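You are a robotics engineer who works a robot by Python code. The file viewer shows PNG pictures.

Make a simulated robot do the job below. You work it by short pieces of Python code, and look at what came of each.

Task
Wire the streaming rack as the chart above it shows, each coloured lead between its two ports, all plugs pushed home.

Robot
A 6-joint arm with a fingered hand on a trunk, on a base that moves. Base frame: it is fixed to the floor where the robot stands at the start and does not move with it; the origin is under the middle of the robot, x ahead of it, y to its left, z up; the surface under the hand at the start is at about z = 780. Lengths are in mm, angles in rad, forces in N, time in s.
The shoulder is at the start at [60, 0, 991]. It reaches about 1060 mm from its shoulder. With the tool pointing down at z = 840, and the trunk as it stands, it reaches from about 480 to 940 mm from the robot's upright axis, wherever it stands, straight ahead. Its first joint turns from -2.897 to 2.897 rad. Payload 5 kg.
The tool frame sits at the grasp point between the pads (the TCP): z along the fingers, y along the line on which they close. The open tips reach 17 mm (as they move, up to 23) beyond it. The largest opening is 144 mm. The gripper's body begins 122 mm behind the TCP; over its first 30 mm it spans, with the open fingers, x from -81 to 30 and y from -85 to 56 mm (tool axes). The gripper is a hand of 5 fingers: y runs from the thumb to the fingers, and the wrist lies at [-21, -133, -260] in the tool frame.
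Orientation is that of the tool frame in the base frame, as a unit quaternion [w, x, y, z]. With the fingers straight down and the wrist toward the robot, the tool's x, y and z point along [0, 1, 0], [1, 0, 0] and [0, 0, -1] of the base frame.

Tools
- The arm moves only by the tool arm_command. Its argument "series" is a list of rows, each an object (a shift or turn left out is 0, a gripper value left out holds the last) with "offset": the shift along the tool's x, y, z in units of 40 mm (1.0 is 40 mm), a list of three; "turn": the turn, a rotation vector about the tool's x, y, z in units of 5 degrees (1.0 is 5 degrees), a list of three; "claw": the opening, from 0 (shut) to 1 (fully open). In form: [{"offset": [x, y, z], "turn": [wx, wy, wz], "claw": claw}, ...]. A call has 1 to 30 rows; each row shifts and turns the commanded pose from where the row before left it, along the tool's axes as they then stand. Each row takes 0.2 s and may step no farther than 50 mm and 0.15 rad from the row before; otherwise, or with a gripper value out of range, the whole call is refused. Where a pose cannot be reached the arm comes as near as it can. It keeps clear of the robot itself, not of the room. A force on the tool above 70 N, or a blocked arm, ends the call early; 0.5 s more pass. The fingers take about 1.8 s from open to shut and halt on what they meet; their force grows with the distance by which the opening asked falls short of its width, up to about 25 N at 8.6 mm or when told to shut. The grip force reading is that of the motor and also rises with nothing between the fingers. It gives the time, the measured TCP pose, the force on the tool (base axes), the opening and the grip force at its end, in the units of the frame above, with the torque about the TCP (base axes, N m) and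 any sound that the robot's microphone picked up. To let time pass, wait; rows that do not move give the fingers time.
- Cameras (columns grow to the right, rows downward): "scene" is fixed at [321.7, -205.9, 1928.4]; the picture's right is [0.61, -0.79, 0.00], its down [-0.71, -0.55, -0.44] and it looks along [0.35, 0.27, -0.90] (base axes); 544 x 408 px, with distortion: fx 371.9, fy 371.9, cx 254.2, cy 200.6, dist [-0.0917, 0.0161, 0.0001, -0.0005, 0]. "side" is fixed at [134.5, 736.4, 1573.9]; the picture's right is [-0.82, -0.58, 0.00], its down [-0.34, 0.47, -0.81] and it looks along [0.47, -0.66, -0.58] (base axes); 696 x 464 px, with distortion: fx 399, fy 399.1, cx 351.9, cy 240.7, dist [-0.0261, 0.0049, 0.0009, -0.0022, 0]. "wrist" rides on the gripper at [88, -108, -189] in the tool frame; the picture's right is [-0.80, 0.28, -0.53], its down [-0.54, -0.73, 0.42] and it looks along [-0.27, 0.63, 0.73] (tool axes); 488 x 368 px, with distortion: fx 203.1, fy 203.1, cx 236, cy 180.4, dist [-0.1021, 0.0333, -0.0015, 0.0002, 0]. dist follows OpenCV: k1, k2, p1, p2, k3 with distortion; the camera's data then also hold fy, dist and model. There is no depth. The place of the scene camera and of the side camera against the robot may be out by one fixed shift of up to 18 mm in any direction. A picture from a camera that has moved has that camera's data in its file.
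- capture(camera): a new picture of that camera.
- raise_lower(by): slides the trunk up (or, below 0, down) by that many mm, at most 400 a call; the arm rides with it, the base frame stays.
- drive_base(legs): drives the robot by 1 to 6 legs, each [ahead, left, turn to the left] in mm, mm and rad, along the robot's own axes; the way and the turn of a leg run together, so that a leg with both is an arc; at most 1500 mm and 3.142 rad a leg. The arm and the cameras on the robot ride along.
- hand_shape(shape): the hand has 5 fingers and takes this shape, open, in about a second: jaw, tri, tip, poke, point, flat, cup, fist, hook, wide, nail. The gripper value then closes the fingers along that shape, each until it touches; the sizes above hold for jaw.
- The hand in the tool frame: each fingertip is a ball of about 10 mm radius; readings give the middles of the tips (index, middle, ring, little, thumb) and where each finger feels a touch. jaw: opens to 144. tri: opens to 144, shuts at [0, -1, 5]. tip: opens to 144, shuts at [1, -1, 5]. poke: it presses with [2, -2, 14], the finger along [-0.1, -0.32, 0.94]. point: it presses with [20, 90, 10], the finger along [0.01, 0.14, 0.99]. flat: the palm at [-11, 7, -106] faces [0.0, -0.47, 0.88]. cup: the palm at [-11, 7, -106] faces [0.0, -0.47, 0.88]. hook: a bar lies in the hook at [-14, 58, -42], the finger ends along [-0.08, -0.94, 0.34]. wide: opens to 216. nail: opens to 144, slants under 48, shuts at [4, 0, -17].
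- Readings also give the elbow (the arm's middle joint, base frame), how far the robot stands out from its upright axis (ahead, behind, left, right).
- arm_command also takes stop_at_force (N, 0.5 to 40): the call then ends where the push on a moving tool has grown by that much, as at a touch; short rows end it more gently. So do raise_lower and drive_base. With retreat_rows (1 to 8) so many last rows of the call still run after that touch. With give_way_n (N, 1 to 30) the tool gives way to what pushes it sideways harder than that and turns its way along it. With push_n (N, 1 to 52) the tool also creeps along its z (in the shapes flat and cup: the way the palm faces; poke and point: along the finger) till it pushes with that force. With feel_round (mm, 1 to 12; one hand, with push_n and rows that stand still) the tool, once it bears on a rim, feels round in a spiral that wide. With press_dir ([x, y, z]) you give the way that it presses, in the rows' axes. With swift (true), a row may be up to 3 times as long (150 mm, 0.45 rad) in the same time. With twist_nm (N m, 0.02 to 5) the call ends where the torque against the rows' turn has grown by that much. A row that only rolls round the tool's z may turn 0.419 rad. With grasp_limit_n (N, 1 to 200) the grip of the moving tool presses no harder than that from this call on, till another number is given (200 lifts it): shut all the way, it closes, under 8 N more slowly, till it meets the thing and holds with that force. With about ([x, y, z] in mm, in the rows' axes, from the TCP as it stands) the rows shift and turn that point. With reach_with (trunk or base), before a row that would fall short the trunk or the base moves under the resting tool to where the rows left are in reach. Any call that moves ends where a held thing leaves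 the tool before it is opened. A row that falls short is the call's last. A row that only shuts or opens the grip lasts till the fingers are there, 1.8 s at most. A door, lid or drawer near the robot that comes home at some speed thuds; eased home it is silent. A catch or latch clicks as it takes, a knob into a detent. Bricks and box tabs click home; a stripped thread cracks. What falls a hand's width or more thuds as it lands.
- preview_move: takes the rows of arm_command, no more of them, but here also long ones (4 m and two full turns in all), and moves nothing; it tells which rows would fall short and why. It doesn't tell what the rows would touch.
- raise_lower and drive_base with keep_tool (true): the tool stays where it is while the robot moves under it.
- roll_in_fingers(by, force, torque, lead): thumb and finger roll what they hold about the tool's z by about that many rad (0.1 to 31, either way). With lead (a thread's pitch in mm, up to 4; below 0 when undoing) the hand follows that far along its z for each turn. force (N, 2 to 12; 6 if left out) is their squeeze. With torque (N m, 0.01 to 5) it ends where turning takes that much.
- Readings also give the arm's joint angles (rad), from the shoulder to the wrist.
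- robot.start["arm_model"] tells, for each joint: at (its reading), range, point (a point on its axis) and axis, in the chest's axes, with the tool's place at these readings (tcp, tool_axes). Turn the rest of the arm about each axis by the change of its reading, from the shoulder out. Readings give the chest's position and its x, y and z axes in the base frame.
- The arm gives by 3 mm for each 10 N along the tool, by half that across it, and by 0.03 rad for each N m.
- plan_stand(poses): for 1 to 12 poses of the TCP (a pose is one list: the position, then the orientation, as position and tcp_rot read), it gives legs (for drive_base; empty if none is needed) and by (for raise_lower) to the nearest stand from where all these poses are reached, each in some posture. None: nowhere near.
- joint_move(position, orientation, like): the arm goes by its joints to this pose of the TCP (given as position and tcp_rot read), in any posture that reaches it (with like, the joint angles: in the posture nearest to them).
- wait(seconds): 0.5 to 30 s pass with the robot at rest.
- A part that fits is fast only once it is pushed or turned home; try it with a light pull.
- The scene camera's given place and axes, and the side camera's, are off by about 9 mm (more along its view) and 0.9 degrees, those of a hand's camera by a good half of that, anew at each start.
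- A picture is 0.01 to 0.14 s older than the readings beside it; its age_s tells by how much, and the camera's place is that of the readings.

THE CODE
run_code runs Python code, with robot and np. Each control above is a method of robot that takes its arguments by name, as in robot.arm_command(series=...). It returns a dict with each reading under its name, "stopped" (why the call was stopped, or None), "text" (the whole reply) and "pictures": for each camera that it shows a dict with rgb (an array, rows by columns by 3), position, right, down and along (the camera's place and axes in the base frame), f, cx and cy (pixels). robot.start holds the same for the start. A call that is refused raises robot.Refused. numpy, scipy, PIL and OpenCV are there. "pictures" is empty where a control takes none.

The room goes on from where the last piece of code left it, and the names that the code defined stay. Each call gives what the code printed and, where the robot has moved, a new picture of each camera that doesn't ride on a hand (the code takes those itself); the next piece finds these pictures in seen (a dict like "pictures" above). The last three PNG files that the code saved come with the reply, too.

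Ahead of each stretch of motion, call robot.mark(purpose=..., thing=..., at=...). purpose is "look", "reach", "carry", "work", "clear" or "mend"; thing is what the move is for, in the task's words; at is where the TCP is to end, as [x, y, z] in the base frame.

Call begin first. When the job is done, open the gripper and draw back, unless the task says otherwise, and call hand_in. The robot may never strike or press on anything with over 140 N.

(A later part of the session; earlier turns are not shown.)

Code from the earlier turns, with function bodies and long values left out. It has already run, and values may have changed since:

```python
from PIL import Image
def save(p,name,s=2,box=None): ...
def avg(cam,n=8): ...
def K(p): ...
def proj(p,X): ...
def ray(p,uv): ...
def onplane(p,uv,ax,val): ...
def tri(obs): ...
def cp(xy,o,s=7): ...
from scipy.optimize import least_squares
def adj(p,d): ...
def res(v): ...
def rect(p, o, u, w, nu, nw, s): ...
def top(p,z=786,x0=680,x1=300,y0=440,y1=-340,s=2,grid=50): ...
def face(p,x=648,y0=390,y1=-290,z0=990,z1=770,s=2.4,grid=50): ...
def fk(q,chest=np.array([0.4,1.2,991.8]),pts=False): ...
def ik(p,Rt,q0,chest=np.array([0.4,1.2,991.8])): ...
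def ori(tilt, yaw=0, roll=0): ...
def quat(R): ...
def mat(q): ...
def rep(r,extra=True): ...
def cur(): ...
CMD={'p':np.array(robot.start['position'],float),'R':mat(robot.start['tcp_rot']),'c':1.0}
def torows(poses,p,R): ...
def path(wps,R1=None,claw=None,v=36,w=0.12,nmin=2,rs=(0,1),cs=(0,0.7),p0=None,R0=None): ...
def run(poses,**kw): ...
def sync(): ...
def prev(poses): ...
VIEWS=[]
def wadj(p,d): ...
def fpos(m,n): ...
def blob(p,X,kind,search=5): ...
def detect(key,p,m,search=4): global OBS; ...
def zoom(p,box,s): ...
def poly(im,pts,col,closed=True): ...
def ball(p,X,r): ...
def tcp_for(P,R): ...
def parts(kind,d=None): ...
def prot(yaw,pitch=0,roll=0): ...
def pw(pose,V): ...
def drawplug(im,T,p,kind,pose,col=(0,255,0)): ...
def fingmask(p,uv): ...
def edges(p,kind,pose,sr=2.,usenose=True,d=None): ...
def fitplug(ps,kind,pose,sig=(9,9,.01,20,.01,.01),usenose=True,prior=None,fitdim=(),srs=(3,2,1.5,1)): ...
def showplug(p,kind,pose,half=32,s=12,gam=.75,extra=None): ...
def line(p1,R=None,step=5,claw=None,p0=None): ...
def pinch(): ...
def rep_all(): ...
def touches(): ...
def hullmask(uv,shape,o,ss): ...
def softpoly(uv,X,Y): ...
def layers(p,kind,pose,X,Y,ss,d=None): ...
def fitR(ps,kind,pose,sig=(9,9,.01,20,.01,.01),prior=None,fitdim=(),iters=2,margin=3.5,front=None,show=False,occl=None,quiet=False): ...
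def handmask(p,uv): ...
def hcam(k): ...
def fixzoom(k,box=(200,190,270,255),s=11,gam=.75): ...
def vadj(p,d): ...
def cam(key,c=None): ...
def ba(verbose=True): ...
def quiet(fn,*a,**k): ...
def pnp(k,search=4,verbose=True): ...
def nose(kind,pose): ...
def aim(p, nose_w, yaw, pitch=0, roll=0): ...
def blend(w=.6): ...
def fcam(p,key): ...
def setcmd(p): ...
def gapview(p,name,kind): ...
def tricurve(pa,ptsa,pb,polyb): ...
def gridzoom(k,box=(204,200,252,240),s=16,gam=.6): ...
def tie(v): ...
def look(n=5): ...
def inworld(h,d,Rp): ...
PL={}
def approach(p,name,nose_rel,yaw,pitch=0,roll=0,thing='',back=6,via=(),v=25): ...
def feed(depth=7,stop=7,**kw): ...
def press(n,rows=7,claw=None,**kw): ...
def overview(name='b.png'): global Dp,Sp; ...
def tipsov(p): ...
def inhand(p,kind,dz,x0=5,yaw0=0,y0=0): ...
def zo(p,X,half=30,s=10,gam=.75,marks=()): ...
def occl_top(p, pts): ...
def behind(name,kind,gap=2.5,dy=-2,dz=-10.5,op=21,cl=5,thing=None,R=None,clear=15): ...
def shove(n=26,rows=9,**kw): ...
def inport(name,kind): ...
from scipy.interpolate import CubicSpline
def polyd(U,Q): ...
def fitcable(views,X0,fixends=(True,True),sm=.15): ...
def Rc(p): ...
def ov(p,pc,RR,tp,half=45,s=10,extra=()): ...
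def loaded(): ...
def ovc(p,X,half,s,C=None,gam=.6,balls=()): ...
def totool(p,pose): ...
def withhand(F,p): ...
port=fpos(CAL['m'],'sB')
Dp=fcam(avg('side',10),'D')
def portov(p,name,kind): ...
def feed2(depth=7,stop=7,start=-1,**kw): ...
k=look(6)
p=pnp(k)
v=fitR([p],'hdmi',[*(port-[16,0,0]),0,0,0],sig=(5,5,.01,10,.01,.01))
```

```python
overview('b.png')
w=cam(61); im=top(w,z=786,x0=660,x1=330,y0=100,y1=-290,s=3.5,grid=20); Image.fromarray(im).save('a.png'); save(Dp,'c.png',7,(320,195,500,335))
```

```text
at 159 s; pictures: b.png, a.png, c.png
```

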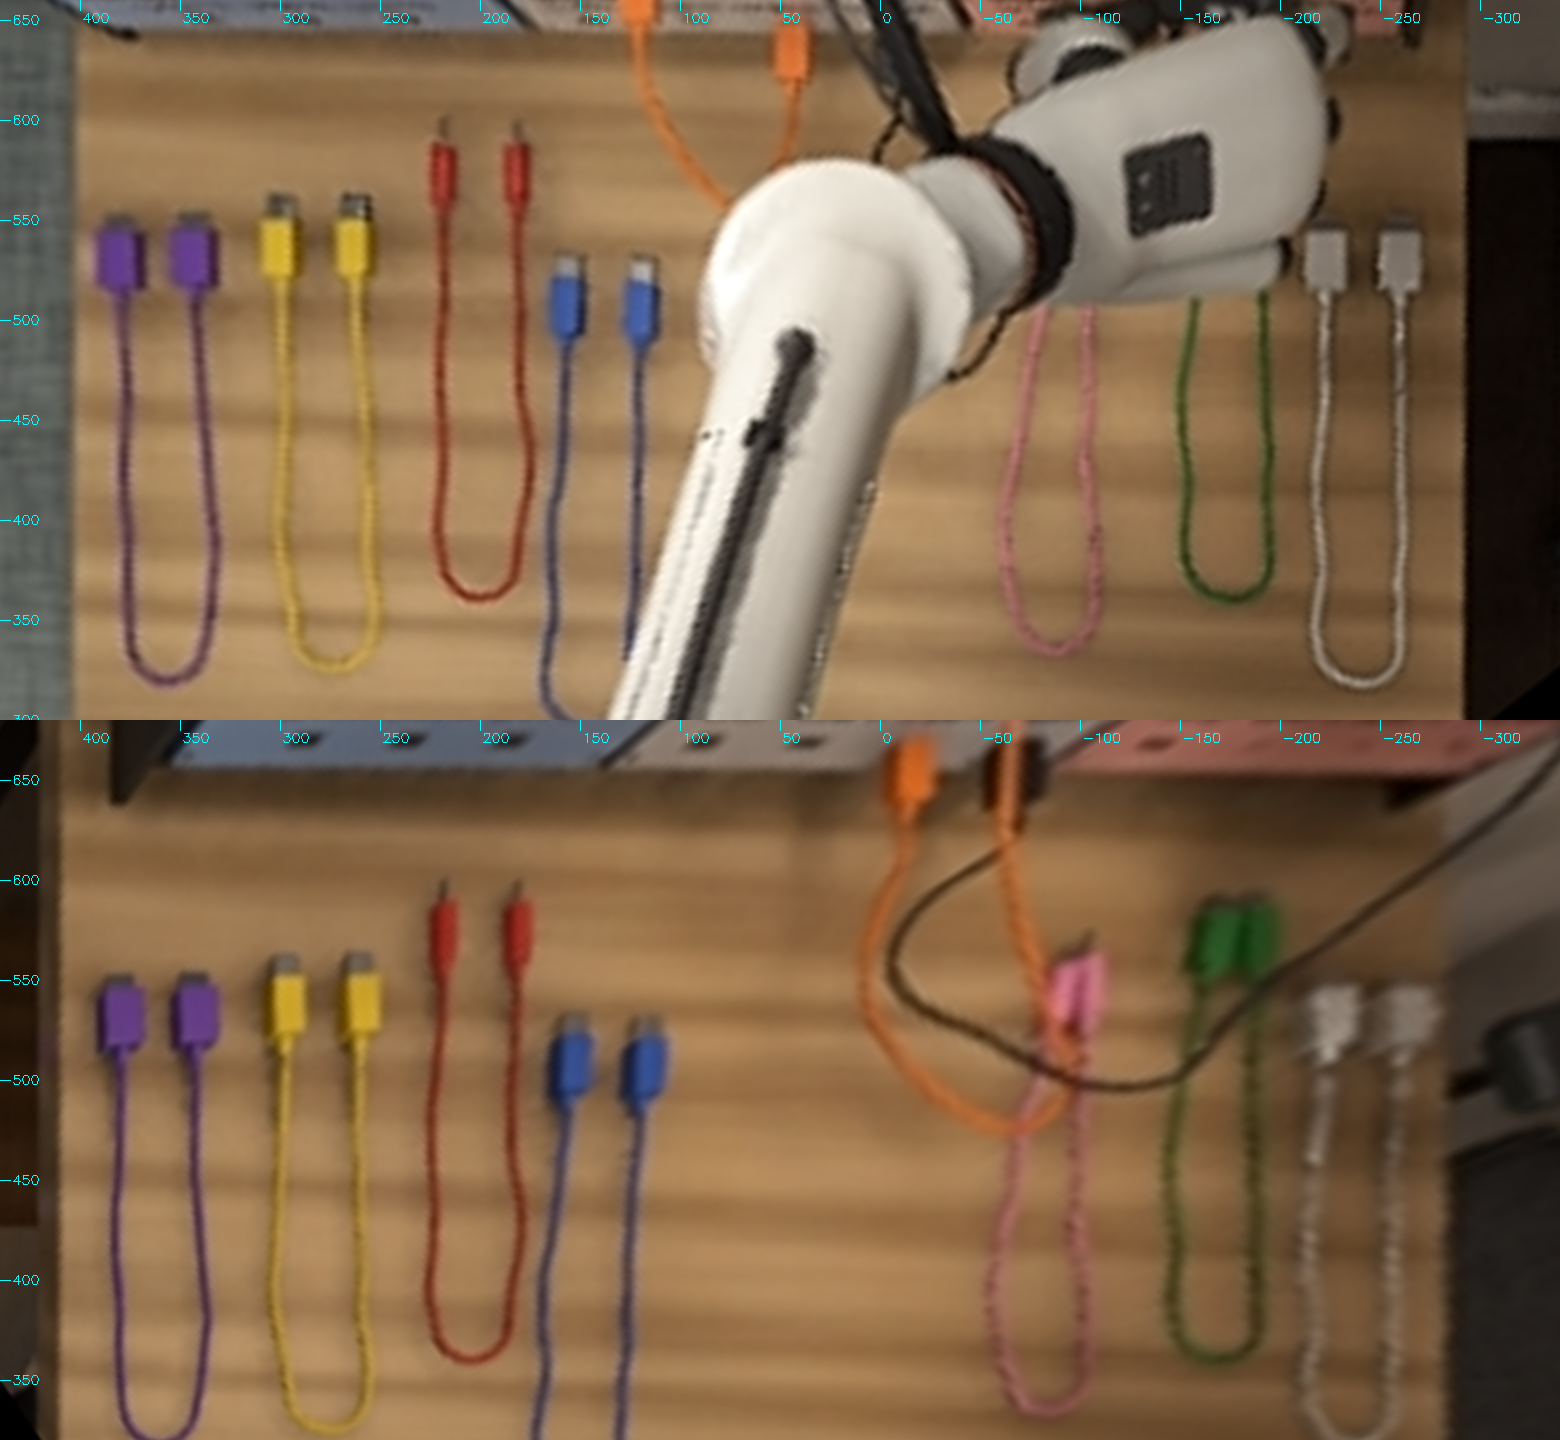

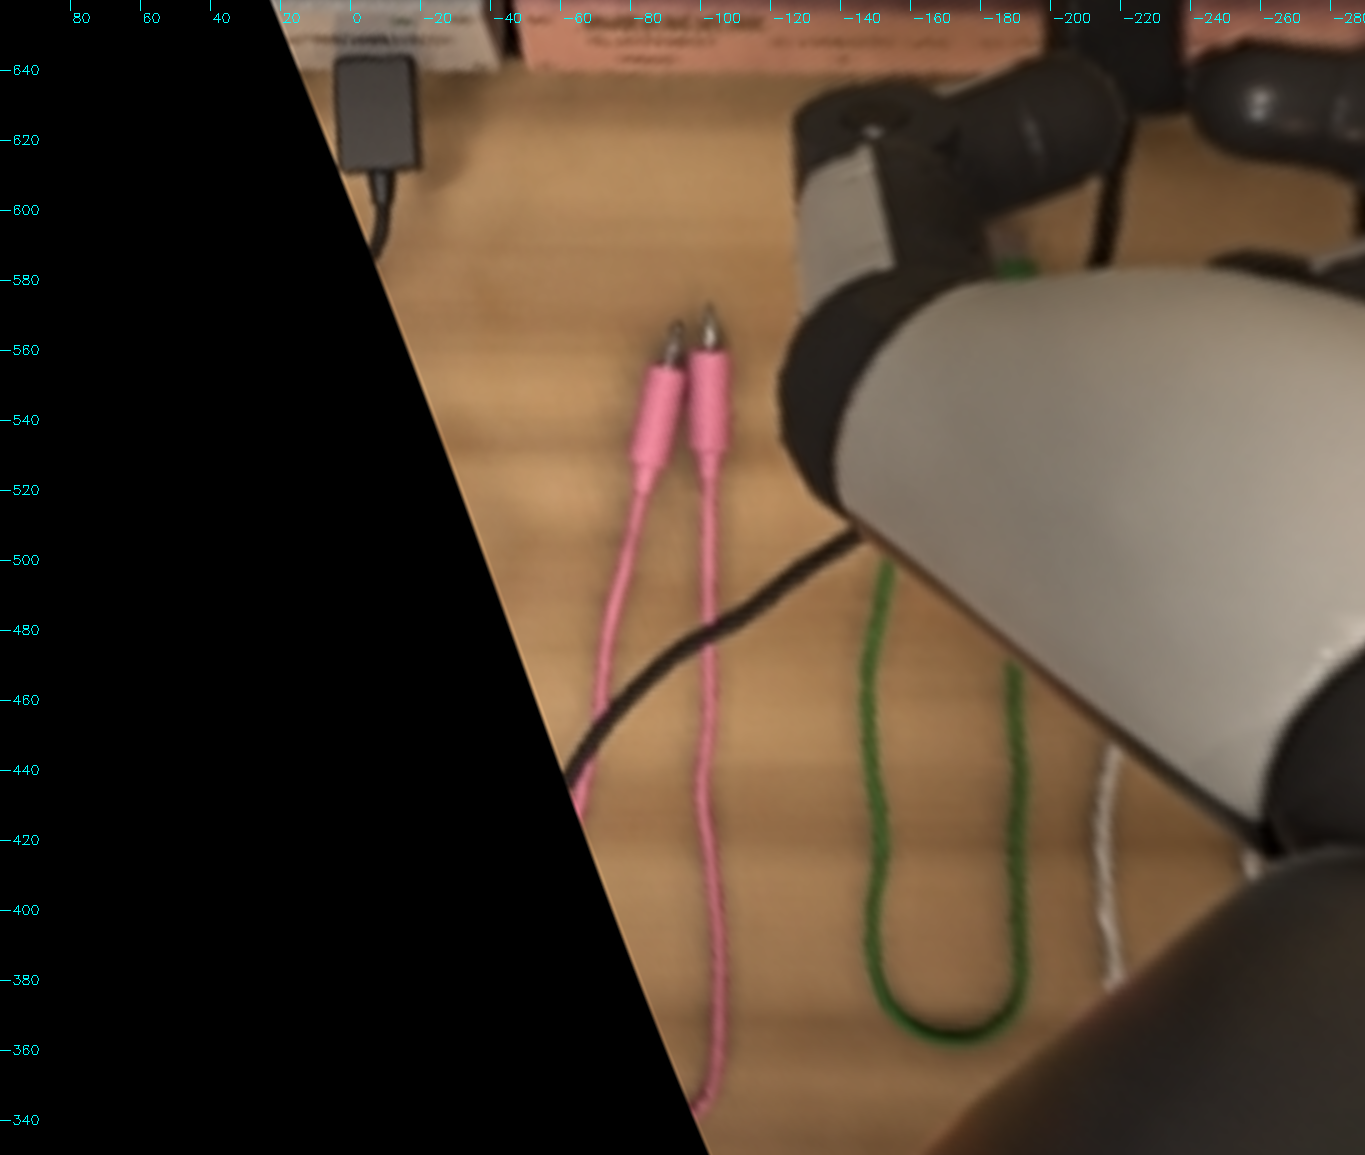

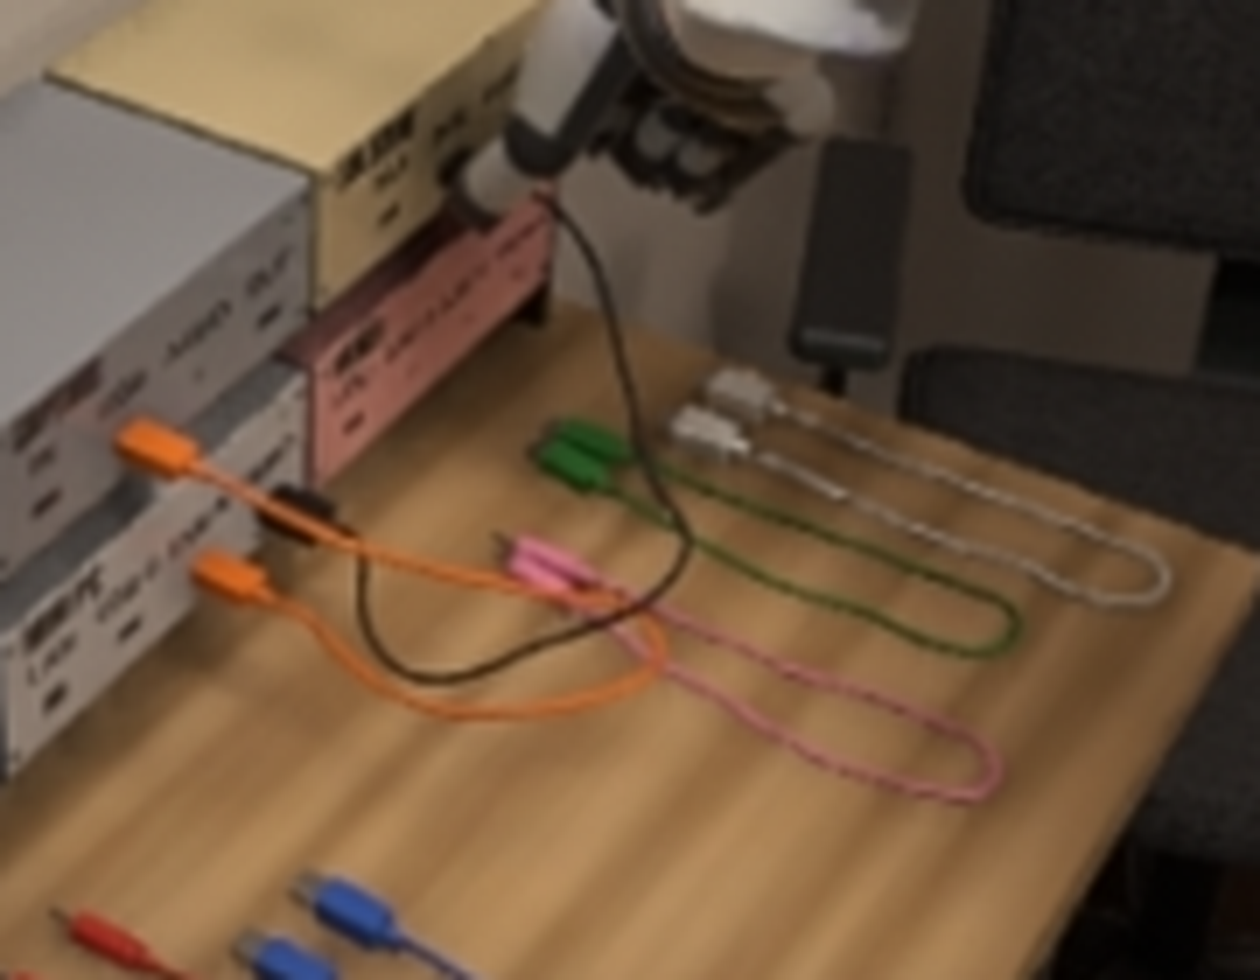

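```python
loaded(); p0=CMD['p'].copy(); R0=CMD['R'].copy()
robot.mark(purpose='clear',thing='black lead',at=[575.,-160.,945.])
ps=[(p0-[3,0,0],R0,22/140),(p0-[4,0,0],R0,26/140)]+path([p0+[-20,-1,9],[570,-185,948],[555,-235,925],[550,-240,880]],ori(27,0),v=26,p0=p0-[4,0,0])
robot.mark(purpose='reach',thing='green lead, first plug',at=[550.,-240.,880.])
r=run(ps)
k=look(6); p=pnp(k)
Sp=fcam(avg('scene',8),'S'); Dp=fcam(avg('side',8),'D')
save(VIEWS[k],'a.png',2.5); save(Dp,'c.png',7,(320,195,500,335)); save(Sp,'b.png',7,(190,205,370,345))
```

```text
t 162.1 p [552.4, -239.7, 879.1] F [0.5, 0.0, -0.6] T [0.02, 0.0, -0.02] open 26.7 grip 0.1 stop None
  > joints allow a turn about the tool's z of: [3.142, -0.349]
   meas-cmd [ 2.4  0.3 -0.9] deg [ 0.2  -0.18  0.16] tips [2.3, 23.4, -15.8] [3.7, -25.4, -16.9]
pnp 62 7 d [-1.35  1.27  1.07] sd [0.11 0.08 0.14] rms 0.07 true tcp [ 550.87 -239.83  879.59] cmd [ 550. -240.  880.]
at 162 s; pictures: scene, side, a.png, c.png, b.png
```

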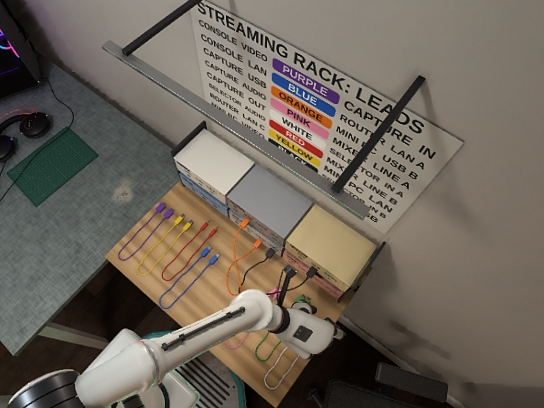

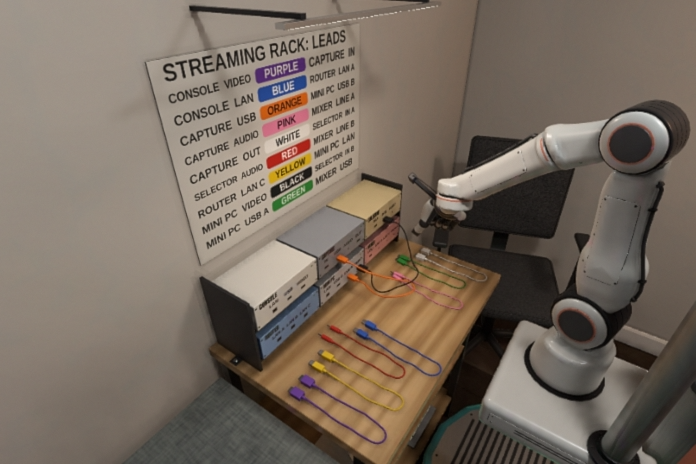

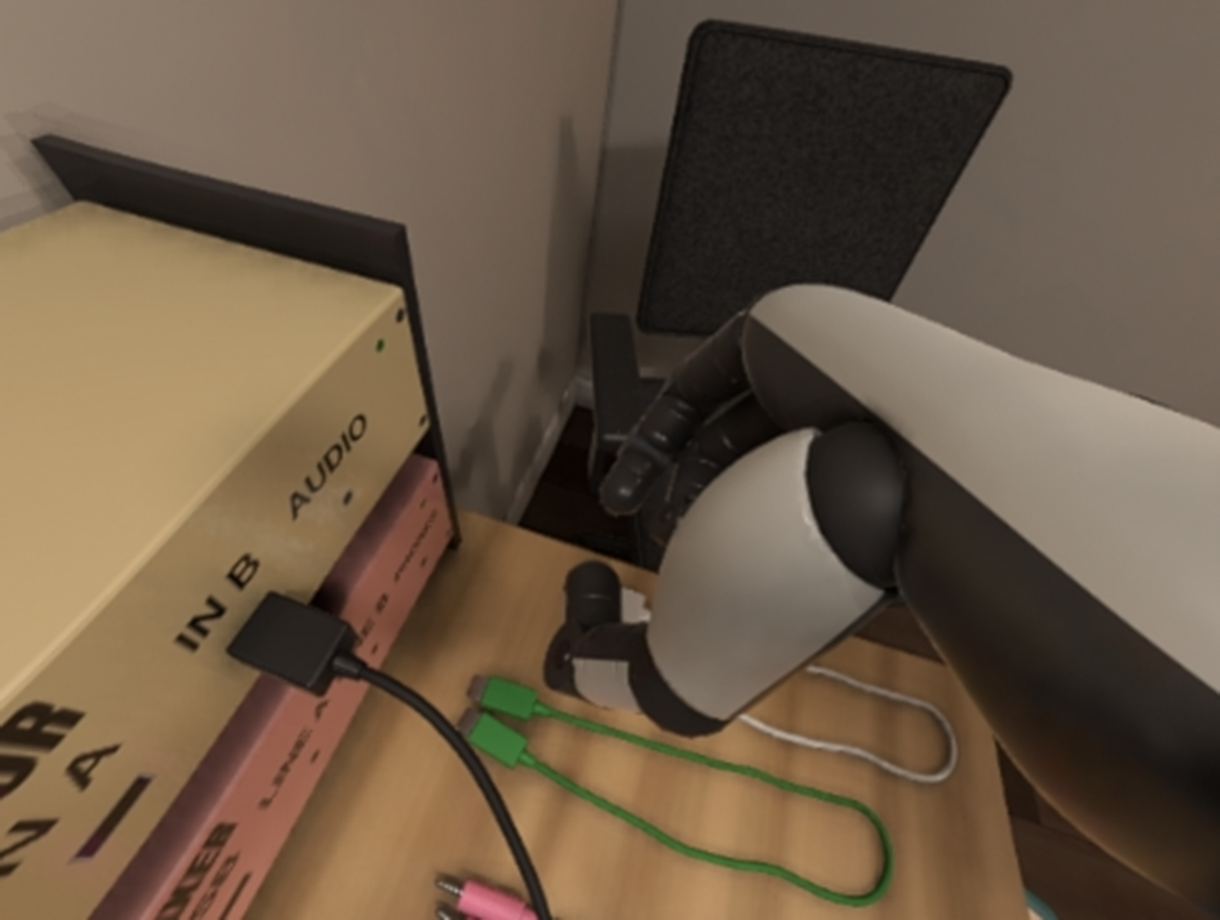

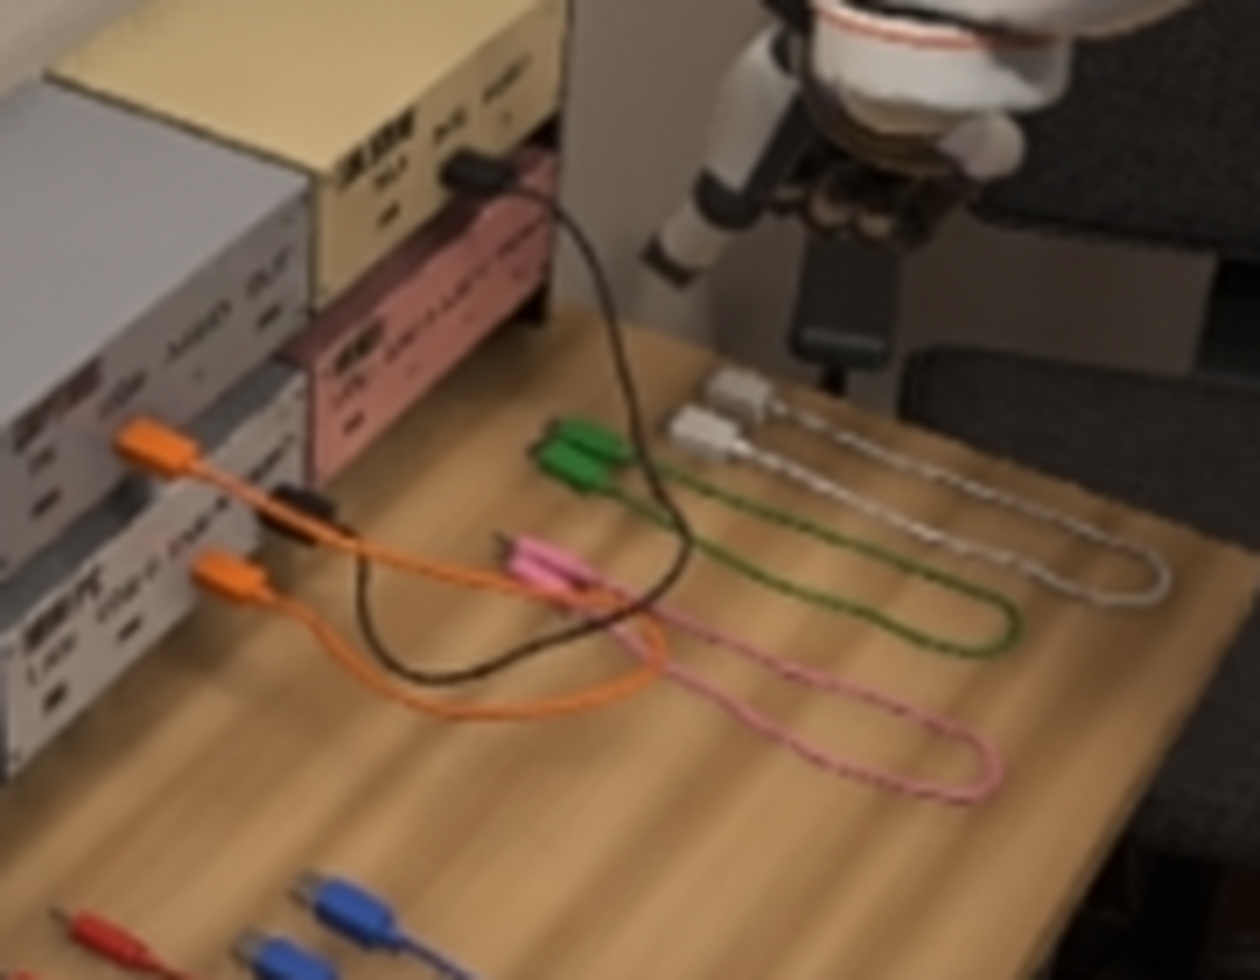

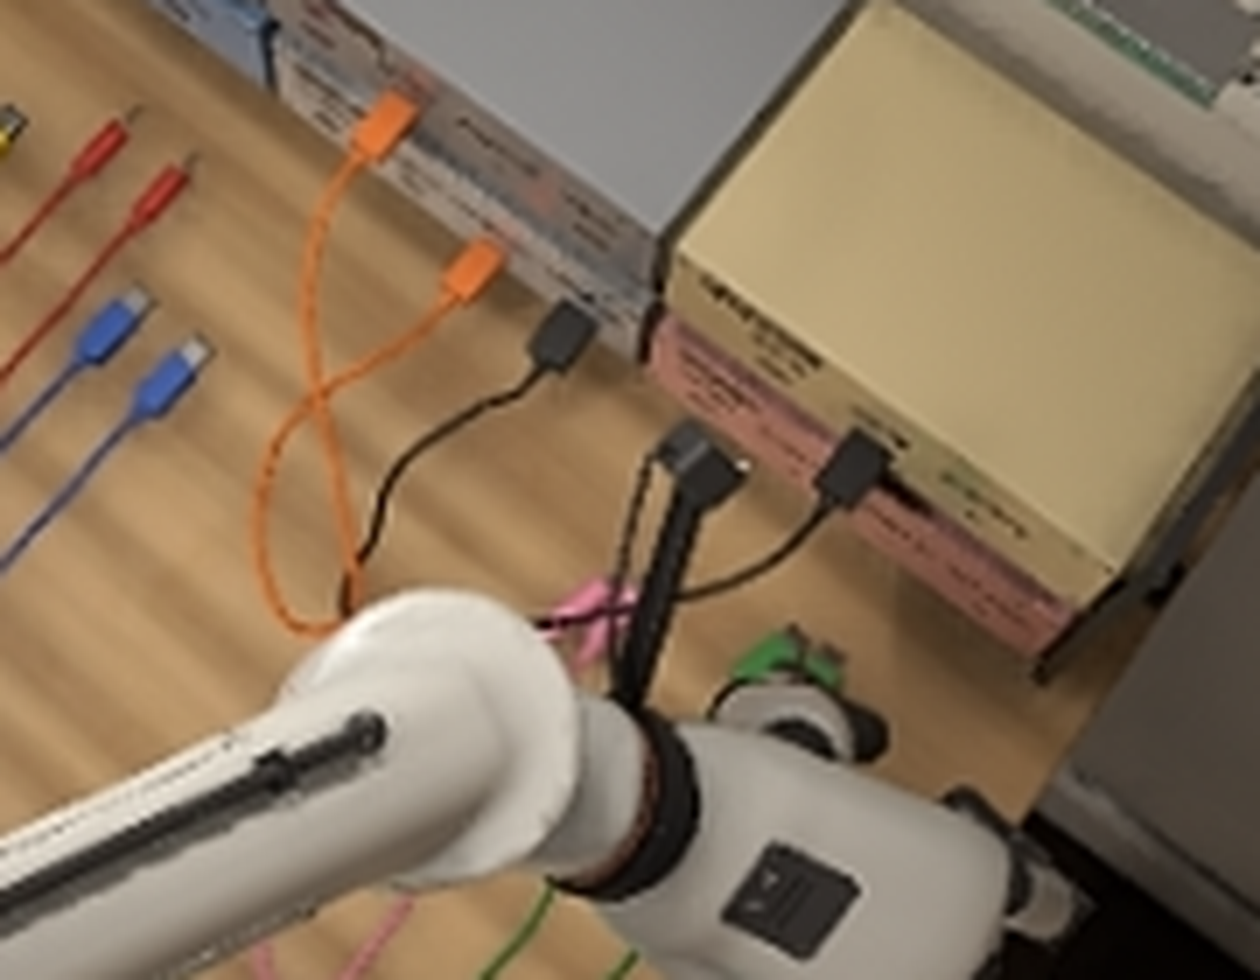

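```python
def fitcable(views,X0,fixends=(True,True),sm=.15,L=None):
    X0=np.array(X0,float); n=len(X0); u=np.linspace(0,1,n); uu=np.linspace(0,1,120)
    def f(v):
        X=v.reshape(n,3); C=CubicSpline(u,X)(uu); r=[]
        for p,U in views: r.append(polyd(U,proj(p,C))/.5)
        d=np.linalg.norm(np.diff(X,axis=0),axis=1); r.append((d-d.mean())/3); r.append(np.diff(X,3,axis=0).ravel()*sm)
        r.append(np.minimum(C[:,2]-782.3,0))
        for i,e in zip((0,-1),fixends):
            if e: r.append((X[i]-X0[i])/1.)
        if L: r.append([(d.sum()-L)/3])
        r.append((X-X0).ravel()/60)
        return np.concatenate(r)
    s=least_squares(f,X0.ravel()); X=s.x.reshape(n,3); print('len',np.linalg.norm(np.diff(CubicSpline(u,X)(uu),axis=0),axis=1).sum(),'rms',np.sqrt((s.fun**2).mean())); return X
Us=np.array([(530,378),(515,398),(460,420),(405,462),(380,510),(365,555),(347,590),(345,610),(540,625),(600,612),(690,597),(750,570),(800,535)])/7+[190,205]-.5
Ud=np.array([(355,535),(363,570),(367,620),(390,662),(435,680),(480,668),(540,645),(620,618),(665,585),(690,545),(665,495),(640,440),(620,340),(590,255),(550,205)])/7+[320,195]-.5
Uw=np.array([(370,675),(420,705),(465,750),(510,835),(545,915)])/2.5-.5
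Uw2=np.array([proj(cam(61),[x,y,786])[0] for x,y in[(508,-145),(495,-125),(480,-103),(465,-82),(450,-68),(436,-61)]])
X0=[(598,-14,835),(572,0,830),(545,22,828),(515,30,830),(485,20,840),(462,0,850),(455,-28,858),(475,-55,860),(500,-80,868),(525,-105,882),(545,-130,905),(572,-148,924),(598,-154,930)]
XB=fitcable([(Sp,Us),(p,Uw),(Dp,Ud),(cam(61),Uw2)],X0,L=405); print(XB)
Us=np.array([(350,170),(315,225),(308,310),(320,400),(338,490),(355,580),(340,620),(300,628),(270,590),(260,520),(275,450),(320,400),(380,360),(440,308)])/7+[190,205]-.5
Ud=np.array([(200,470),(280,510),(380,550),(480,580),(590,595),(640,615),(662,660),(630,695),(540,712),(450,712),(380,685),(320,630),(280,597)])/7+[320,195]-.5
XO=fitcable([(Sp,Us),(Dp,Ud)],[(598,81,930),(568,75,922),(540,58,905),(515,38,888),(490,15,872),(465,0,860),(442,10,848),(445,40,838),(470,62,830),(500,65,826),(535,52,826),(568,38,831),(598,33,835)],L=405); print(XO)
g1=fitR([p],'usb',[570,-169,784.2,-15,0,0]); g2=fitR([p],'usb',[572,-187,784.2,0,0,0])
im=top(p,z=785,x0=620,x1=490,y0=-70,y1=-250,s=6,grid=10); Image.fromarray(im).save('a.png')
Image.fromarray(gapview(p,'sB','hdmi')).save('b.png')
```

```text
len 404.1654946283392 rms 0.6730064824226374
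[[ 596.69  -16.3   835.83]
 [ 577.46   -5.33  808.24]
 [ 553.26    7.75  799.71]
 [ 524.19    4.81  811.85]
 [ 496.07   -6.16  832.79]
 [ 469.16  -17.86  853.98]
 [ 455.25  -35.22  872.2 ]
 [ 468.22  -56.01  879.33]
 [ 494.48  -75.47  880.94]
 [ 516.83 -102.1   890.1 ]
 [ 539.65 -126.16  906.25]
 [ 564.41 -145.76  921.97]
 [ 598.18 -153.87  930.26]]
len 402.9854397752498 rms 0.587316040781318
[[599.    81.05 930.24]
 [565.32  74.8  921.09]
 [539.49  57.38 905.36]
 [518.2   34.16 887.24]
 [498.49   6.88 871.8 ]
 [476.47 -16.59 858.78]
 [454.19 -20.58 846.55]
 [450.85   2.2  839.67]
 [468.53  29.29 838.93]
 [497.23  47.65 836.45]
 [530.3   50.19 832.21]
 [563.84  41.09 832.14]
 [598.35  32.64 835.51]]
usb pose [ 570.02 -167.04  784.2   -11.65    0.      0.  ] sd [0.05 0.04 0.01 0.15 0.01 0.01] rms 1.70 {}
usb pose [ 572.07 -187.83  784.2     2.41    0.      0.  ] sd [0.05 0.03 0.01 0.16 0.01 0.01] rms 1.31 {}
at 162 s; pictures: a.png, b.png
```

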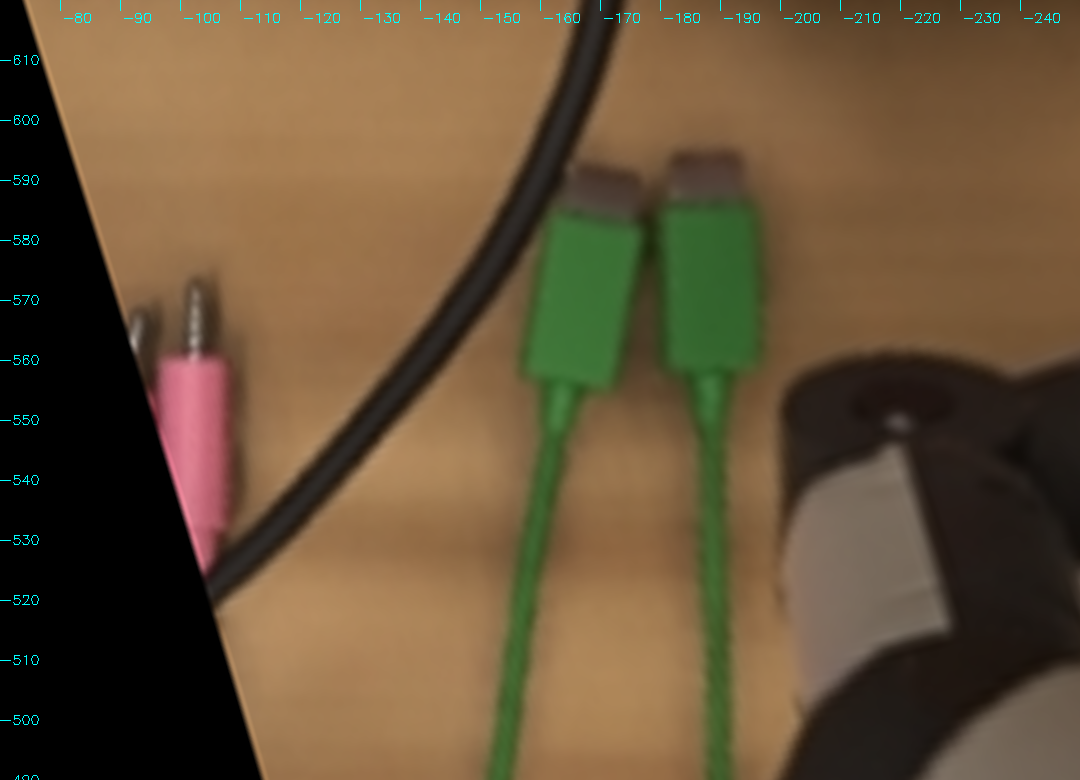

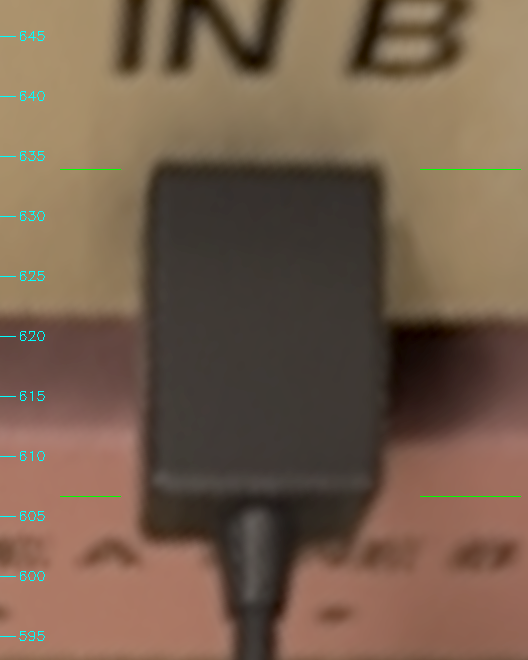

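```python
setcmd(p); Rg=ori(27,-6)
robot.mark(purpose='reach',thing='green lead, first plug',at=[562.,-163.,780.])
r=run(path([[552,-236,835],[557,-205,802],[562,-168,794],[562,-162.5,789]],Rg,claw=20/140,v=20),grasp_limit_n=12)
k=look(6); p=pnp(k)
im=top(p,z=788,x0=610,x1=520,y0=-90,y1=-240,s=8,grid=10); im=(255*(im/255.)**.7).astype(np.uint8); Image.fromarray(im).save('a.png')
def nails(p):
    t=p['tips']; return [p['tcp']+p['R']@(t[0]+[0,-7,9]),p['tcp']+p['R']@(t[4]+[0,8,10])]
print(nails(p))
```

```text
t 164.4 p [563.2, -160.9, 789.2] F [-0.5, 0.1, 0.2] T [-0.01, -0.02, 0.01] open 20.8 grip 0.1 stop None
  > joints allow a turn about the tool's z of: [2.967, -0.698]
   meas-cmd [1.2 1.6 0.2] deg [-0.07  0.27 -0.03] tips [4.3, 20.9, -16.5] [3.2, -20.5, -17.8]
pnp 63 10 d [-0.42 -1.11  0.69] sd [0.11 0.08 0.12] rms 0.24 true tcp [ 562.21 -162.79  788.85] cmd [ 562.  -162.5  789. ]
[array([ 561.26, -176.64,  797.52]), array([ 562.85, -150.27,  797.22])]
at 164 s; pictures: scene, side, a.png
```

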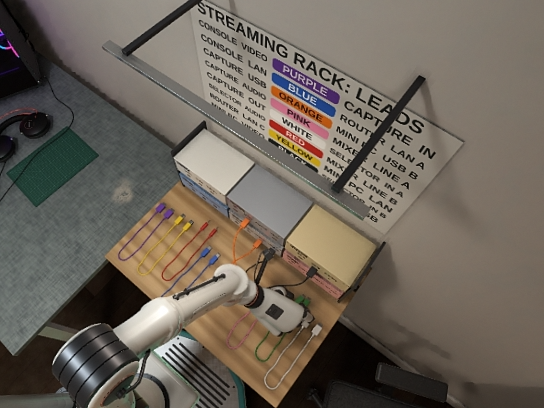

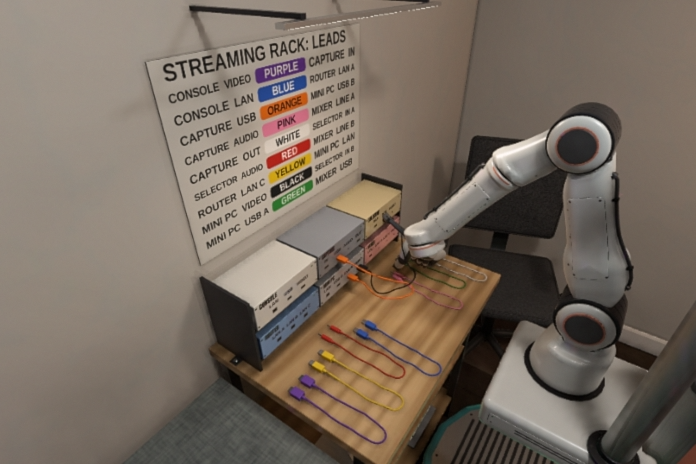

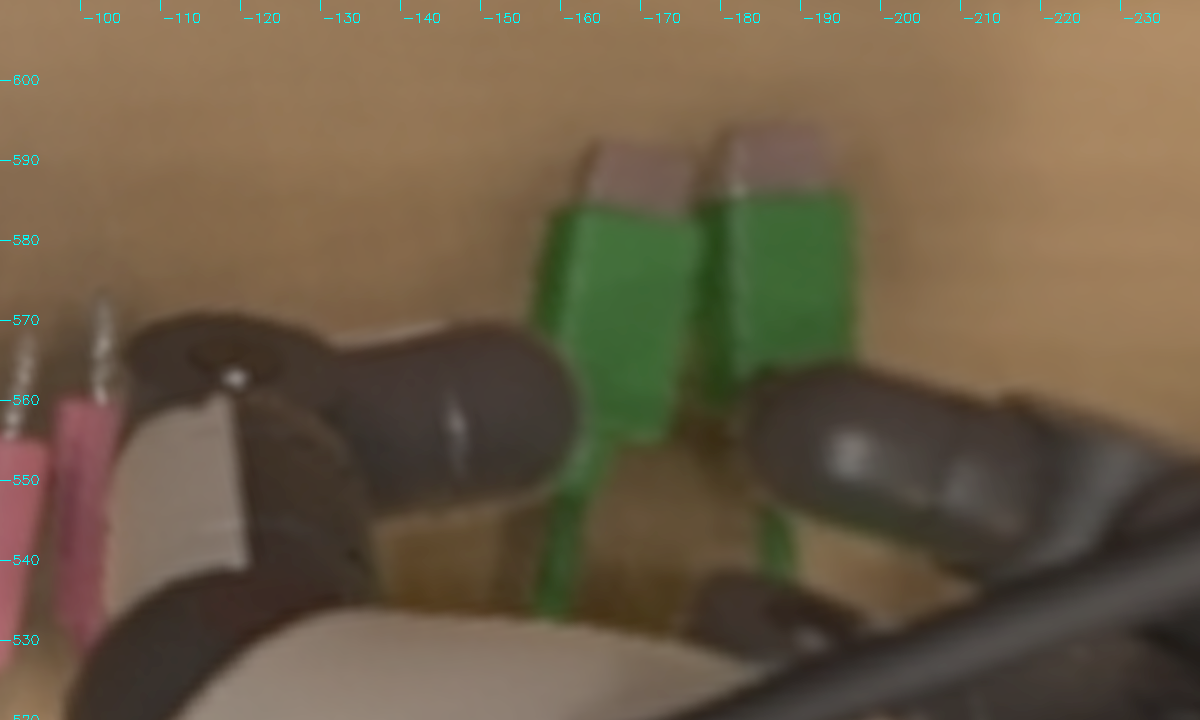

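```python
setcmd(p)
r=run([(np.array([567.5,-163.5,787.]),Rg,None)]+line([568,-164,778],Rg,step=2,p0=np.array([567.5,-163.5,787.])),stop_at_force=2.5); touches()
sync(); p0=CMD['p'].copy(); dn=list(Rg.T@np.array([0,0,-1.]))
r=run([(p0+[0,-11*(i+1)/6,0],CMD['R'],(20+26*(i+1)/6)/140) for i in range(6)]+[(p0+[0,-11,0],CMD['R'],None)],push_n=2.5,press_dir=dn); touches()
k=look(6); p=pnp(k)
im=top(p,z=788,x0=610,x1=520,y0=-90,y1=-260,s=8,grid=10); im=(255*(im/255.)**.7).astype(np.uint8); Image.fromarray(im).save('a.png'); print(nails(p))
```

```text
t 165.9 p [569.2, -162.7, 784.5] F [0.0, -0.2, 1.9] T [-0.01, -0.01, 0.01] open 20.4 grip 0.1 stop stopped in row 5: the force on the tool changed by as much as was asked; the commanded pose now lies on the row's line, as far along as the tool got
  > touch: [[-3.4, 18.6, -7.7], -, -, -, -]
  > joints allow a turn about the tool's z of: [2.967, -0.698]
  > stopped in row 5: the force on the tool changed by as much as was asked; the commanded pose now lies on the row's line, as far along as the tool got
   meas-cmd [1.2 1.3 6.5] deg [ 0.31  0.11 -0.18] tips [4.3, 20.9, -16.5] [3.2, -20.5, -17.8]
touch world [[560.7, -180.5, 789.7], None, None, None, None]
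t 167.8 p [568.3, -173.7, 784.6] F [-0.5, -0.3, 0.1] T [-0.01, -0.03, 0.04] open 48.4 grip 0.1 stop None
  > joints allow a turn about the tool's z of: [2.967, -0.524]
   meas-cmd [-0.9  0.   0.1] deg [0. 0. 0.] tips [1.9, 35.5, -16.2] [2.0, -34.5, -18.3]
pnp 64 9 d [-1.83 -0.01  0.33] sd [0.1  0.06 0.09] rms 0.15 true tcp [ 567.59 -174.56  783.91] cmd [ 569.2 -173.7  784.5]
[array([ 563.02, -202.75,  791.12]), array([ 568.45, -148.02,  792.28])]
at 168 s; pictures: scene, side, a.png
```

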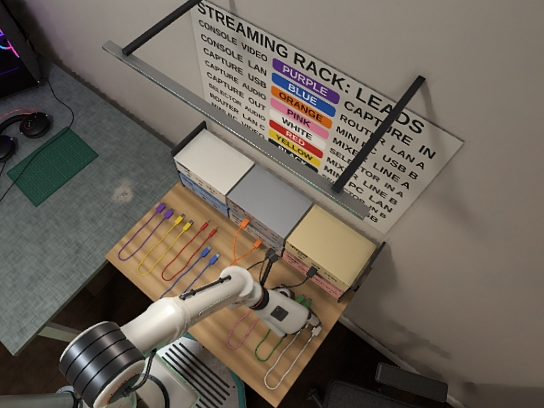

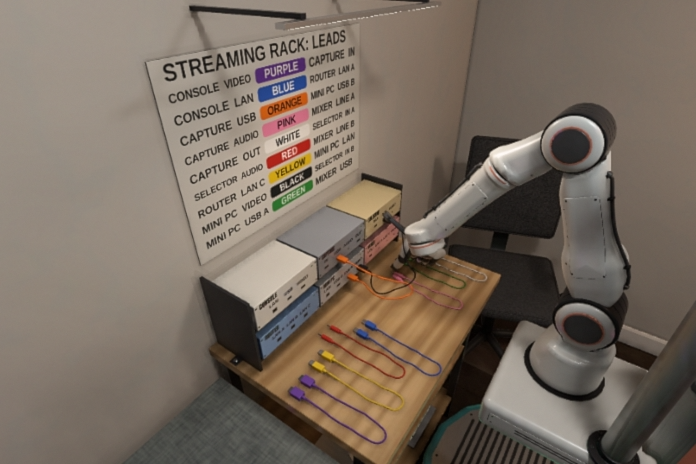

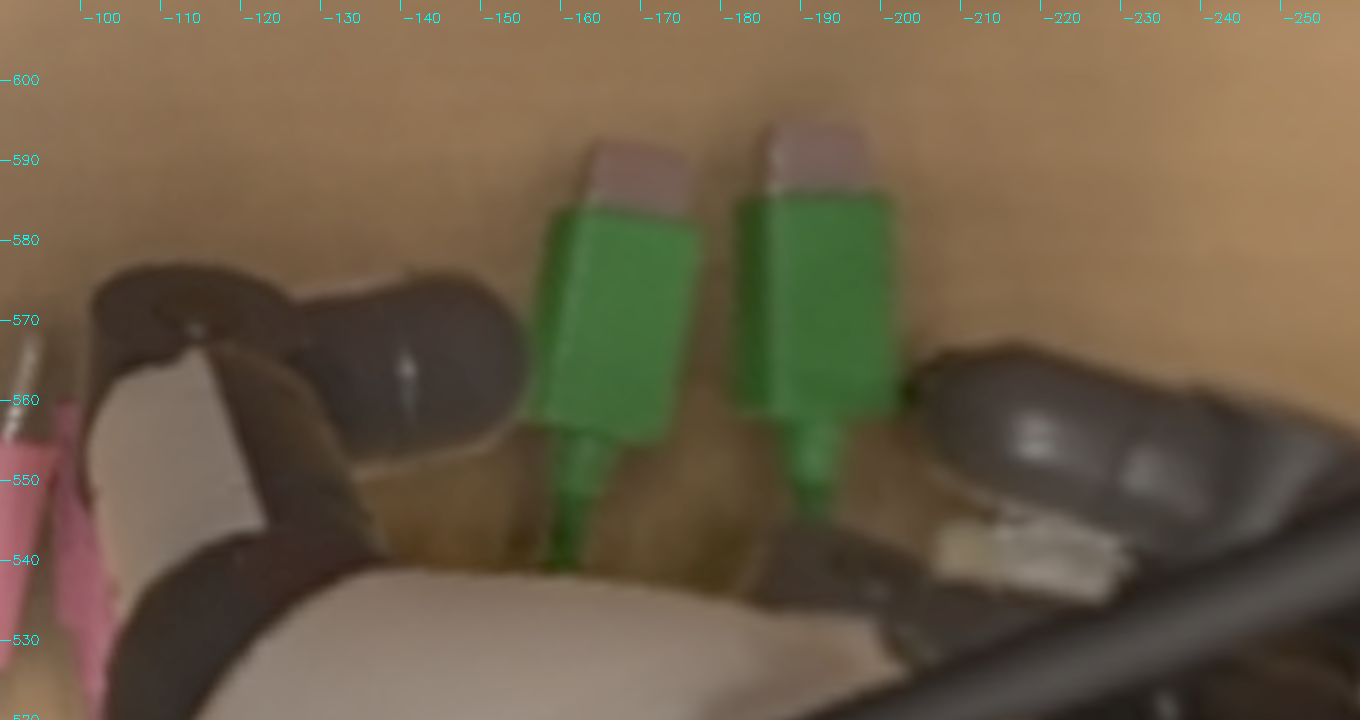

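```python
setcmd(p); Rg=ori(27,-5)
r=run([(np.array([566,-170,786.]),Rg,36/140),(np.array([564,-162,786.]),Rg,24/140),(np.array([563.5,-159.3,785.]),Rg,20/140)]+line([563.5,-159.3,780],Rg,step=1.7,p0=np.array([563.5,-159.3,785.])),stop_at_force=2.5); touches()
k=look(6); p=pnp(k)
im=top(p,z=788,x0=610,x1=520,y0=-90,y1=-260,s=8,grid=10); im=(255*(im/255.)**.7).astype(np.uint8); Image.fromarray(im).save('a.png'); print(nails(p))
```

```text
t 170.0 p [563.5, -158.1, 782.8] F [-0.5, 2.5, 3.5] T [-0.06, 0.03, -0.02] open 19.9 grip 0.0 stop stopped in row 6: the force on the tool changed by as much as was asked; the commanded pose now lies on the row's line, as far along as the tool got
  > touch: [[2.4, 22.4, -7.4], -, -, -, -]
  > joints allow a turn about the tool's z of: [3.142, -0.524]
  > stopped in row 6: the force on the tool changed by as much as was asked; the commanded pose now lies on the row's line, as far along as the tool got
   meas-cmd [0.  1.2 2.8] deg [-0.39 -0.19 -0.28] tips [3.7, 20.4, -15.6] [2.9, -22.7, -17.8]
touch world [[560.2, -180.2, 790.6], None, None, None, None]
pnp 65 10 d [-1.13 -0.64 -0.51] sd [0.11 0.09 0.11] rms 0.22 true tcp [ 563.84 -158.71  782.37] cmd [ 563.5 -159.3  780. ]
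[array([ 562.92, -172.03,  790.03]), array([ 564.18, -143.92,  790.52])]
at 170 s; pictures: scene, side, a.png
```

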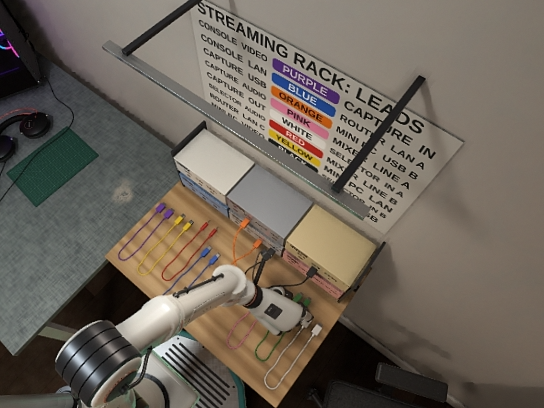

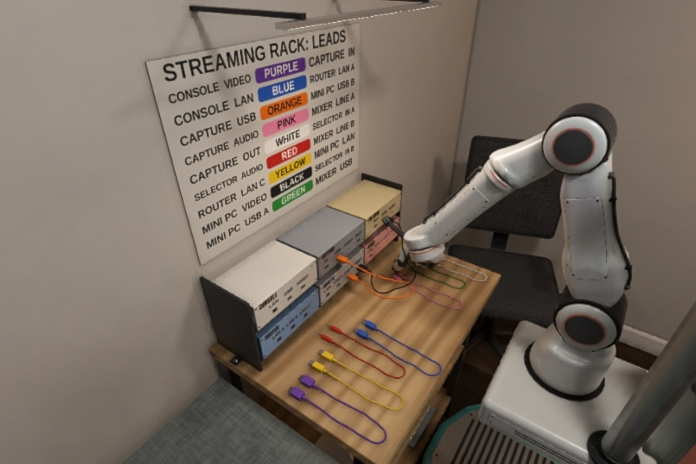

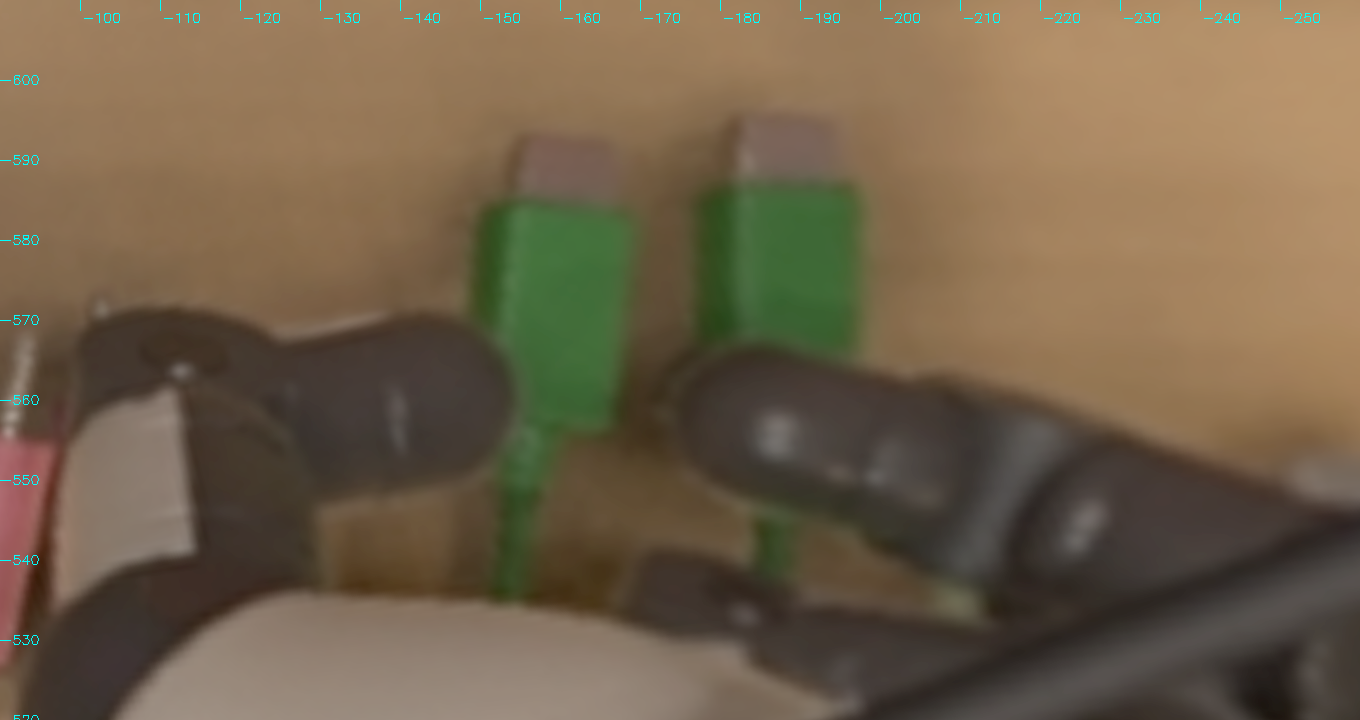

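```python
setcmd(p); CMD['p']=CMD['p']+[0,-.6,-.8]
Pf=np.array([563.5,-146.5,777.3])
r=run([(np.array([563.5,-155,782.]),Rg,None),(np.array([563.5,-150,780.3]),Rg,None),(Pf+[0,0,1],Rg,None),(Pf,Rg,None)],stop_at_force=6); touches()
k=look(6); p=pnp(k)
g1=fitR([p],'usb',[571,-151,784.2,-5,0,0]); print(g1[:3]-p['tcp'])
im=top(p,z=788,x0=610,x1=520,y0=-70,y1=-240,s=8,grid=10); im=(255*(im/255.)**.7).astype(np.uint8); Image.fromarray(im).save('a.png'); print(nails(p))
```

```text
t 171.6 p [564.7, -145.1, 782.2] F [-0.4, -0.4, 3.0] T [0.13, 0.01, 0.04] open 21.2 grip 0.1 stop stopped in row 4: the force on the tool changed by as much as was asked; the commanded pose now lies on the row's line, as far along as the tool got
  > touch: [-, -, -, -, [-4.2, -41.8, -13.8]]
  > joints allow a turn about the tool's z of: [2.967, -0.524]
  > stopped in row 4: the force on the tool changed by as much as was asked; the commanded pose now lies on the row's line, as far along as the tool got
   meas-cmd [1.2 1.4 4.9] deg [ 0.38 -0.34 -0.09] tips [2.8, 21.3, -16.8] [2.9, -22.7, -17.8]
touch world [None, None, None, None, [558.4, -102.6, 792.8]]
pnp 66 11 d [-0.71  0.73  0.4 ] sd [0.1  0.08 0.08] rms 0.20 true tcp [ 563.75 -146.49  781.5 ] cmd [ 563.5 -146.5  777.3]
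usb pose [ 571.04 -153.99  784.2    -4.8    -0.     -0.  ] sd [0.03 0.03 0.01 0.17 0.01 0.01] rms 0.79 {}
[ 7.29 -7.49  2.7 ]
[array([ 561.39, -160.7 ,  789.62]), array([ 564.08, -131.82,  789.87])]
at 172 s; pictures: scene, side, a.png
```

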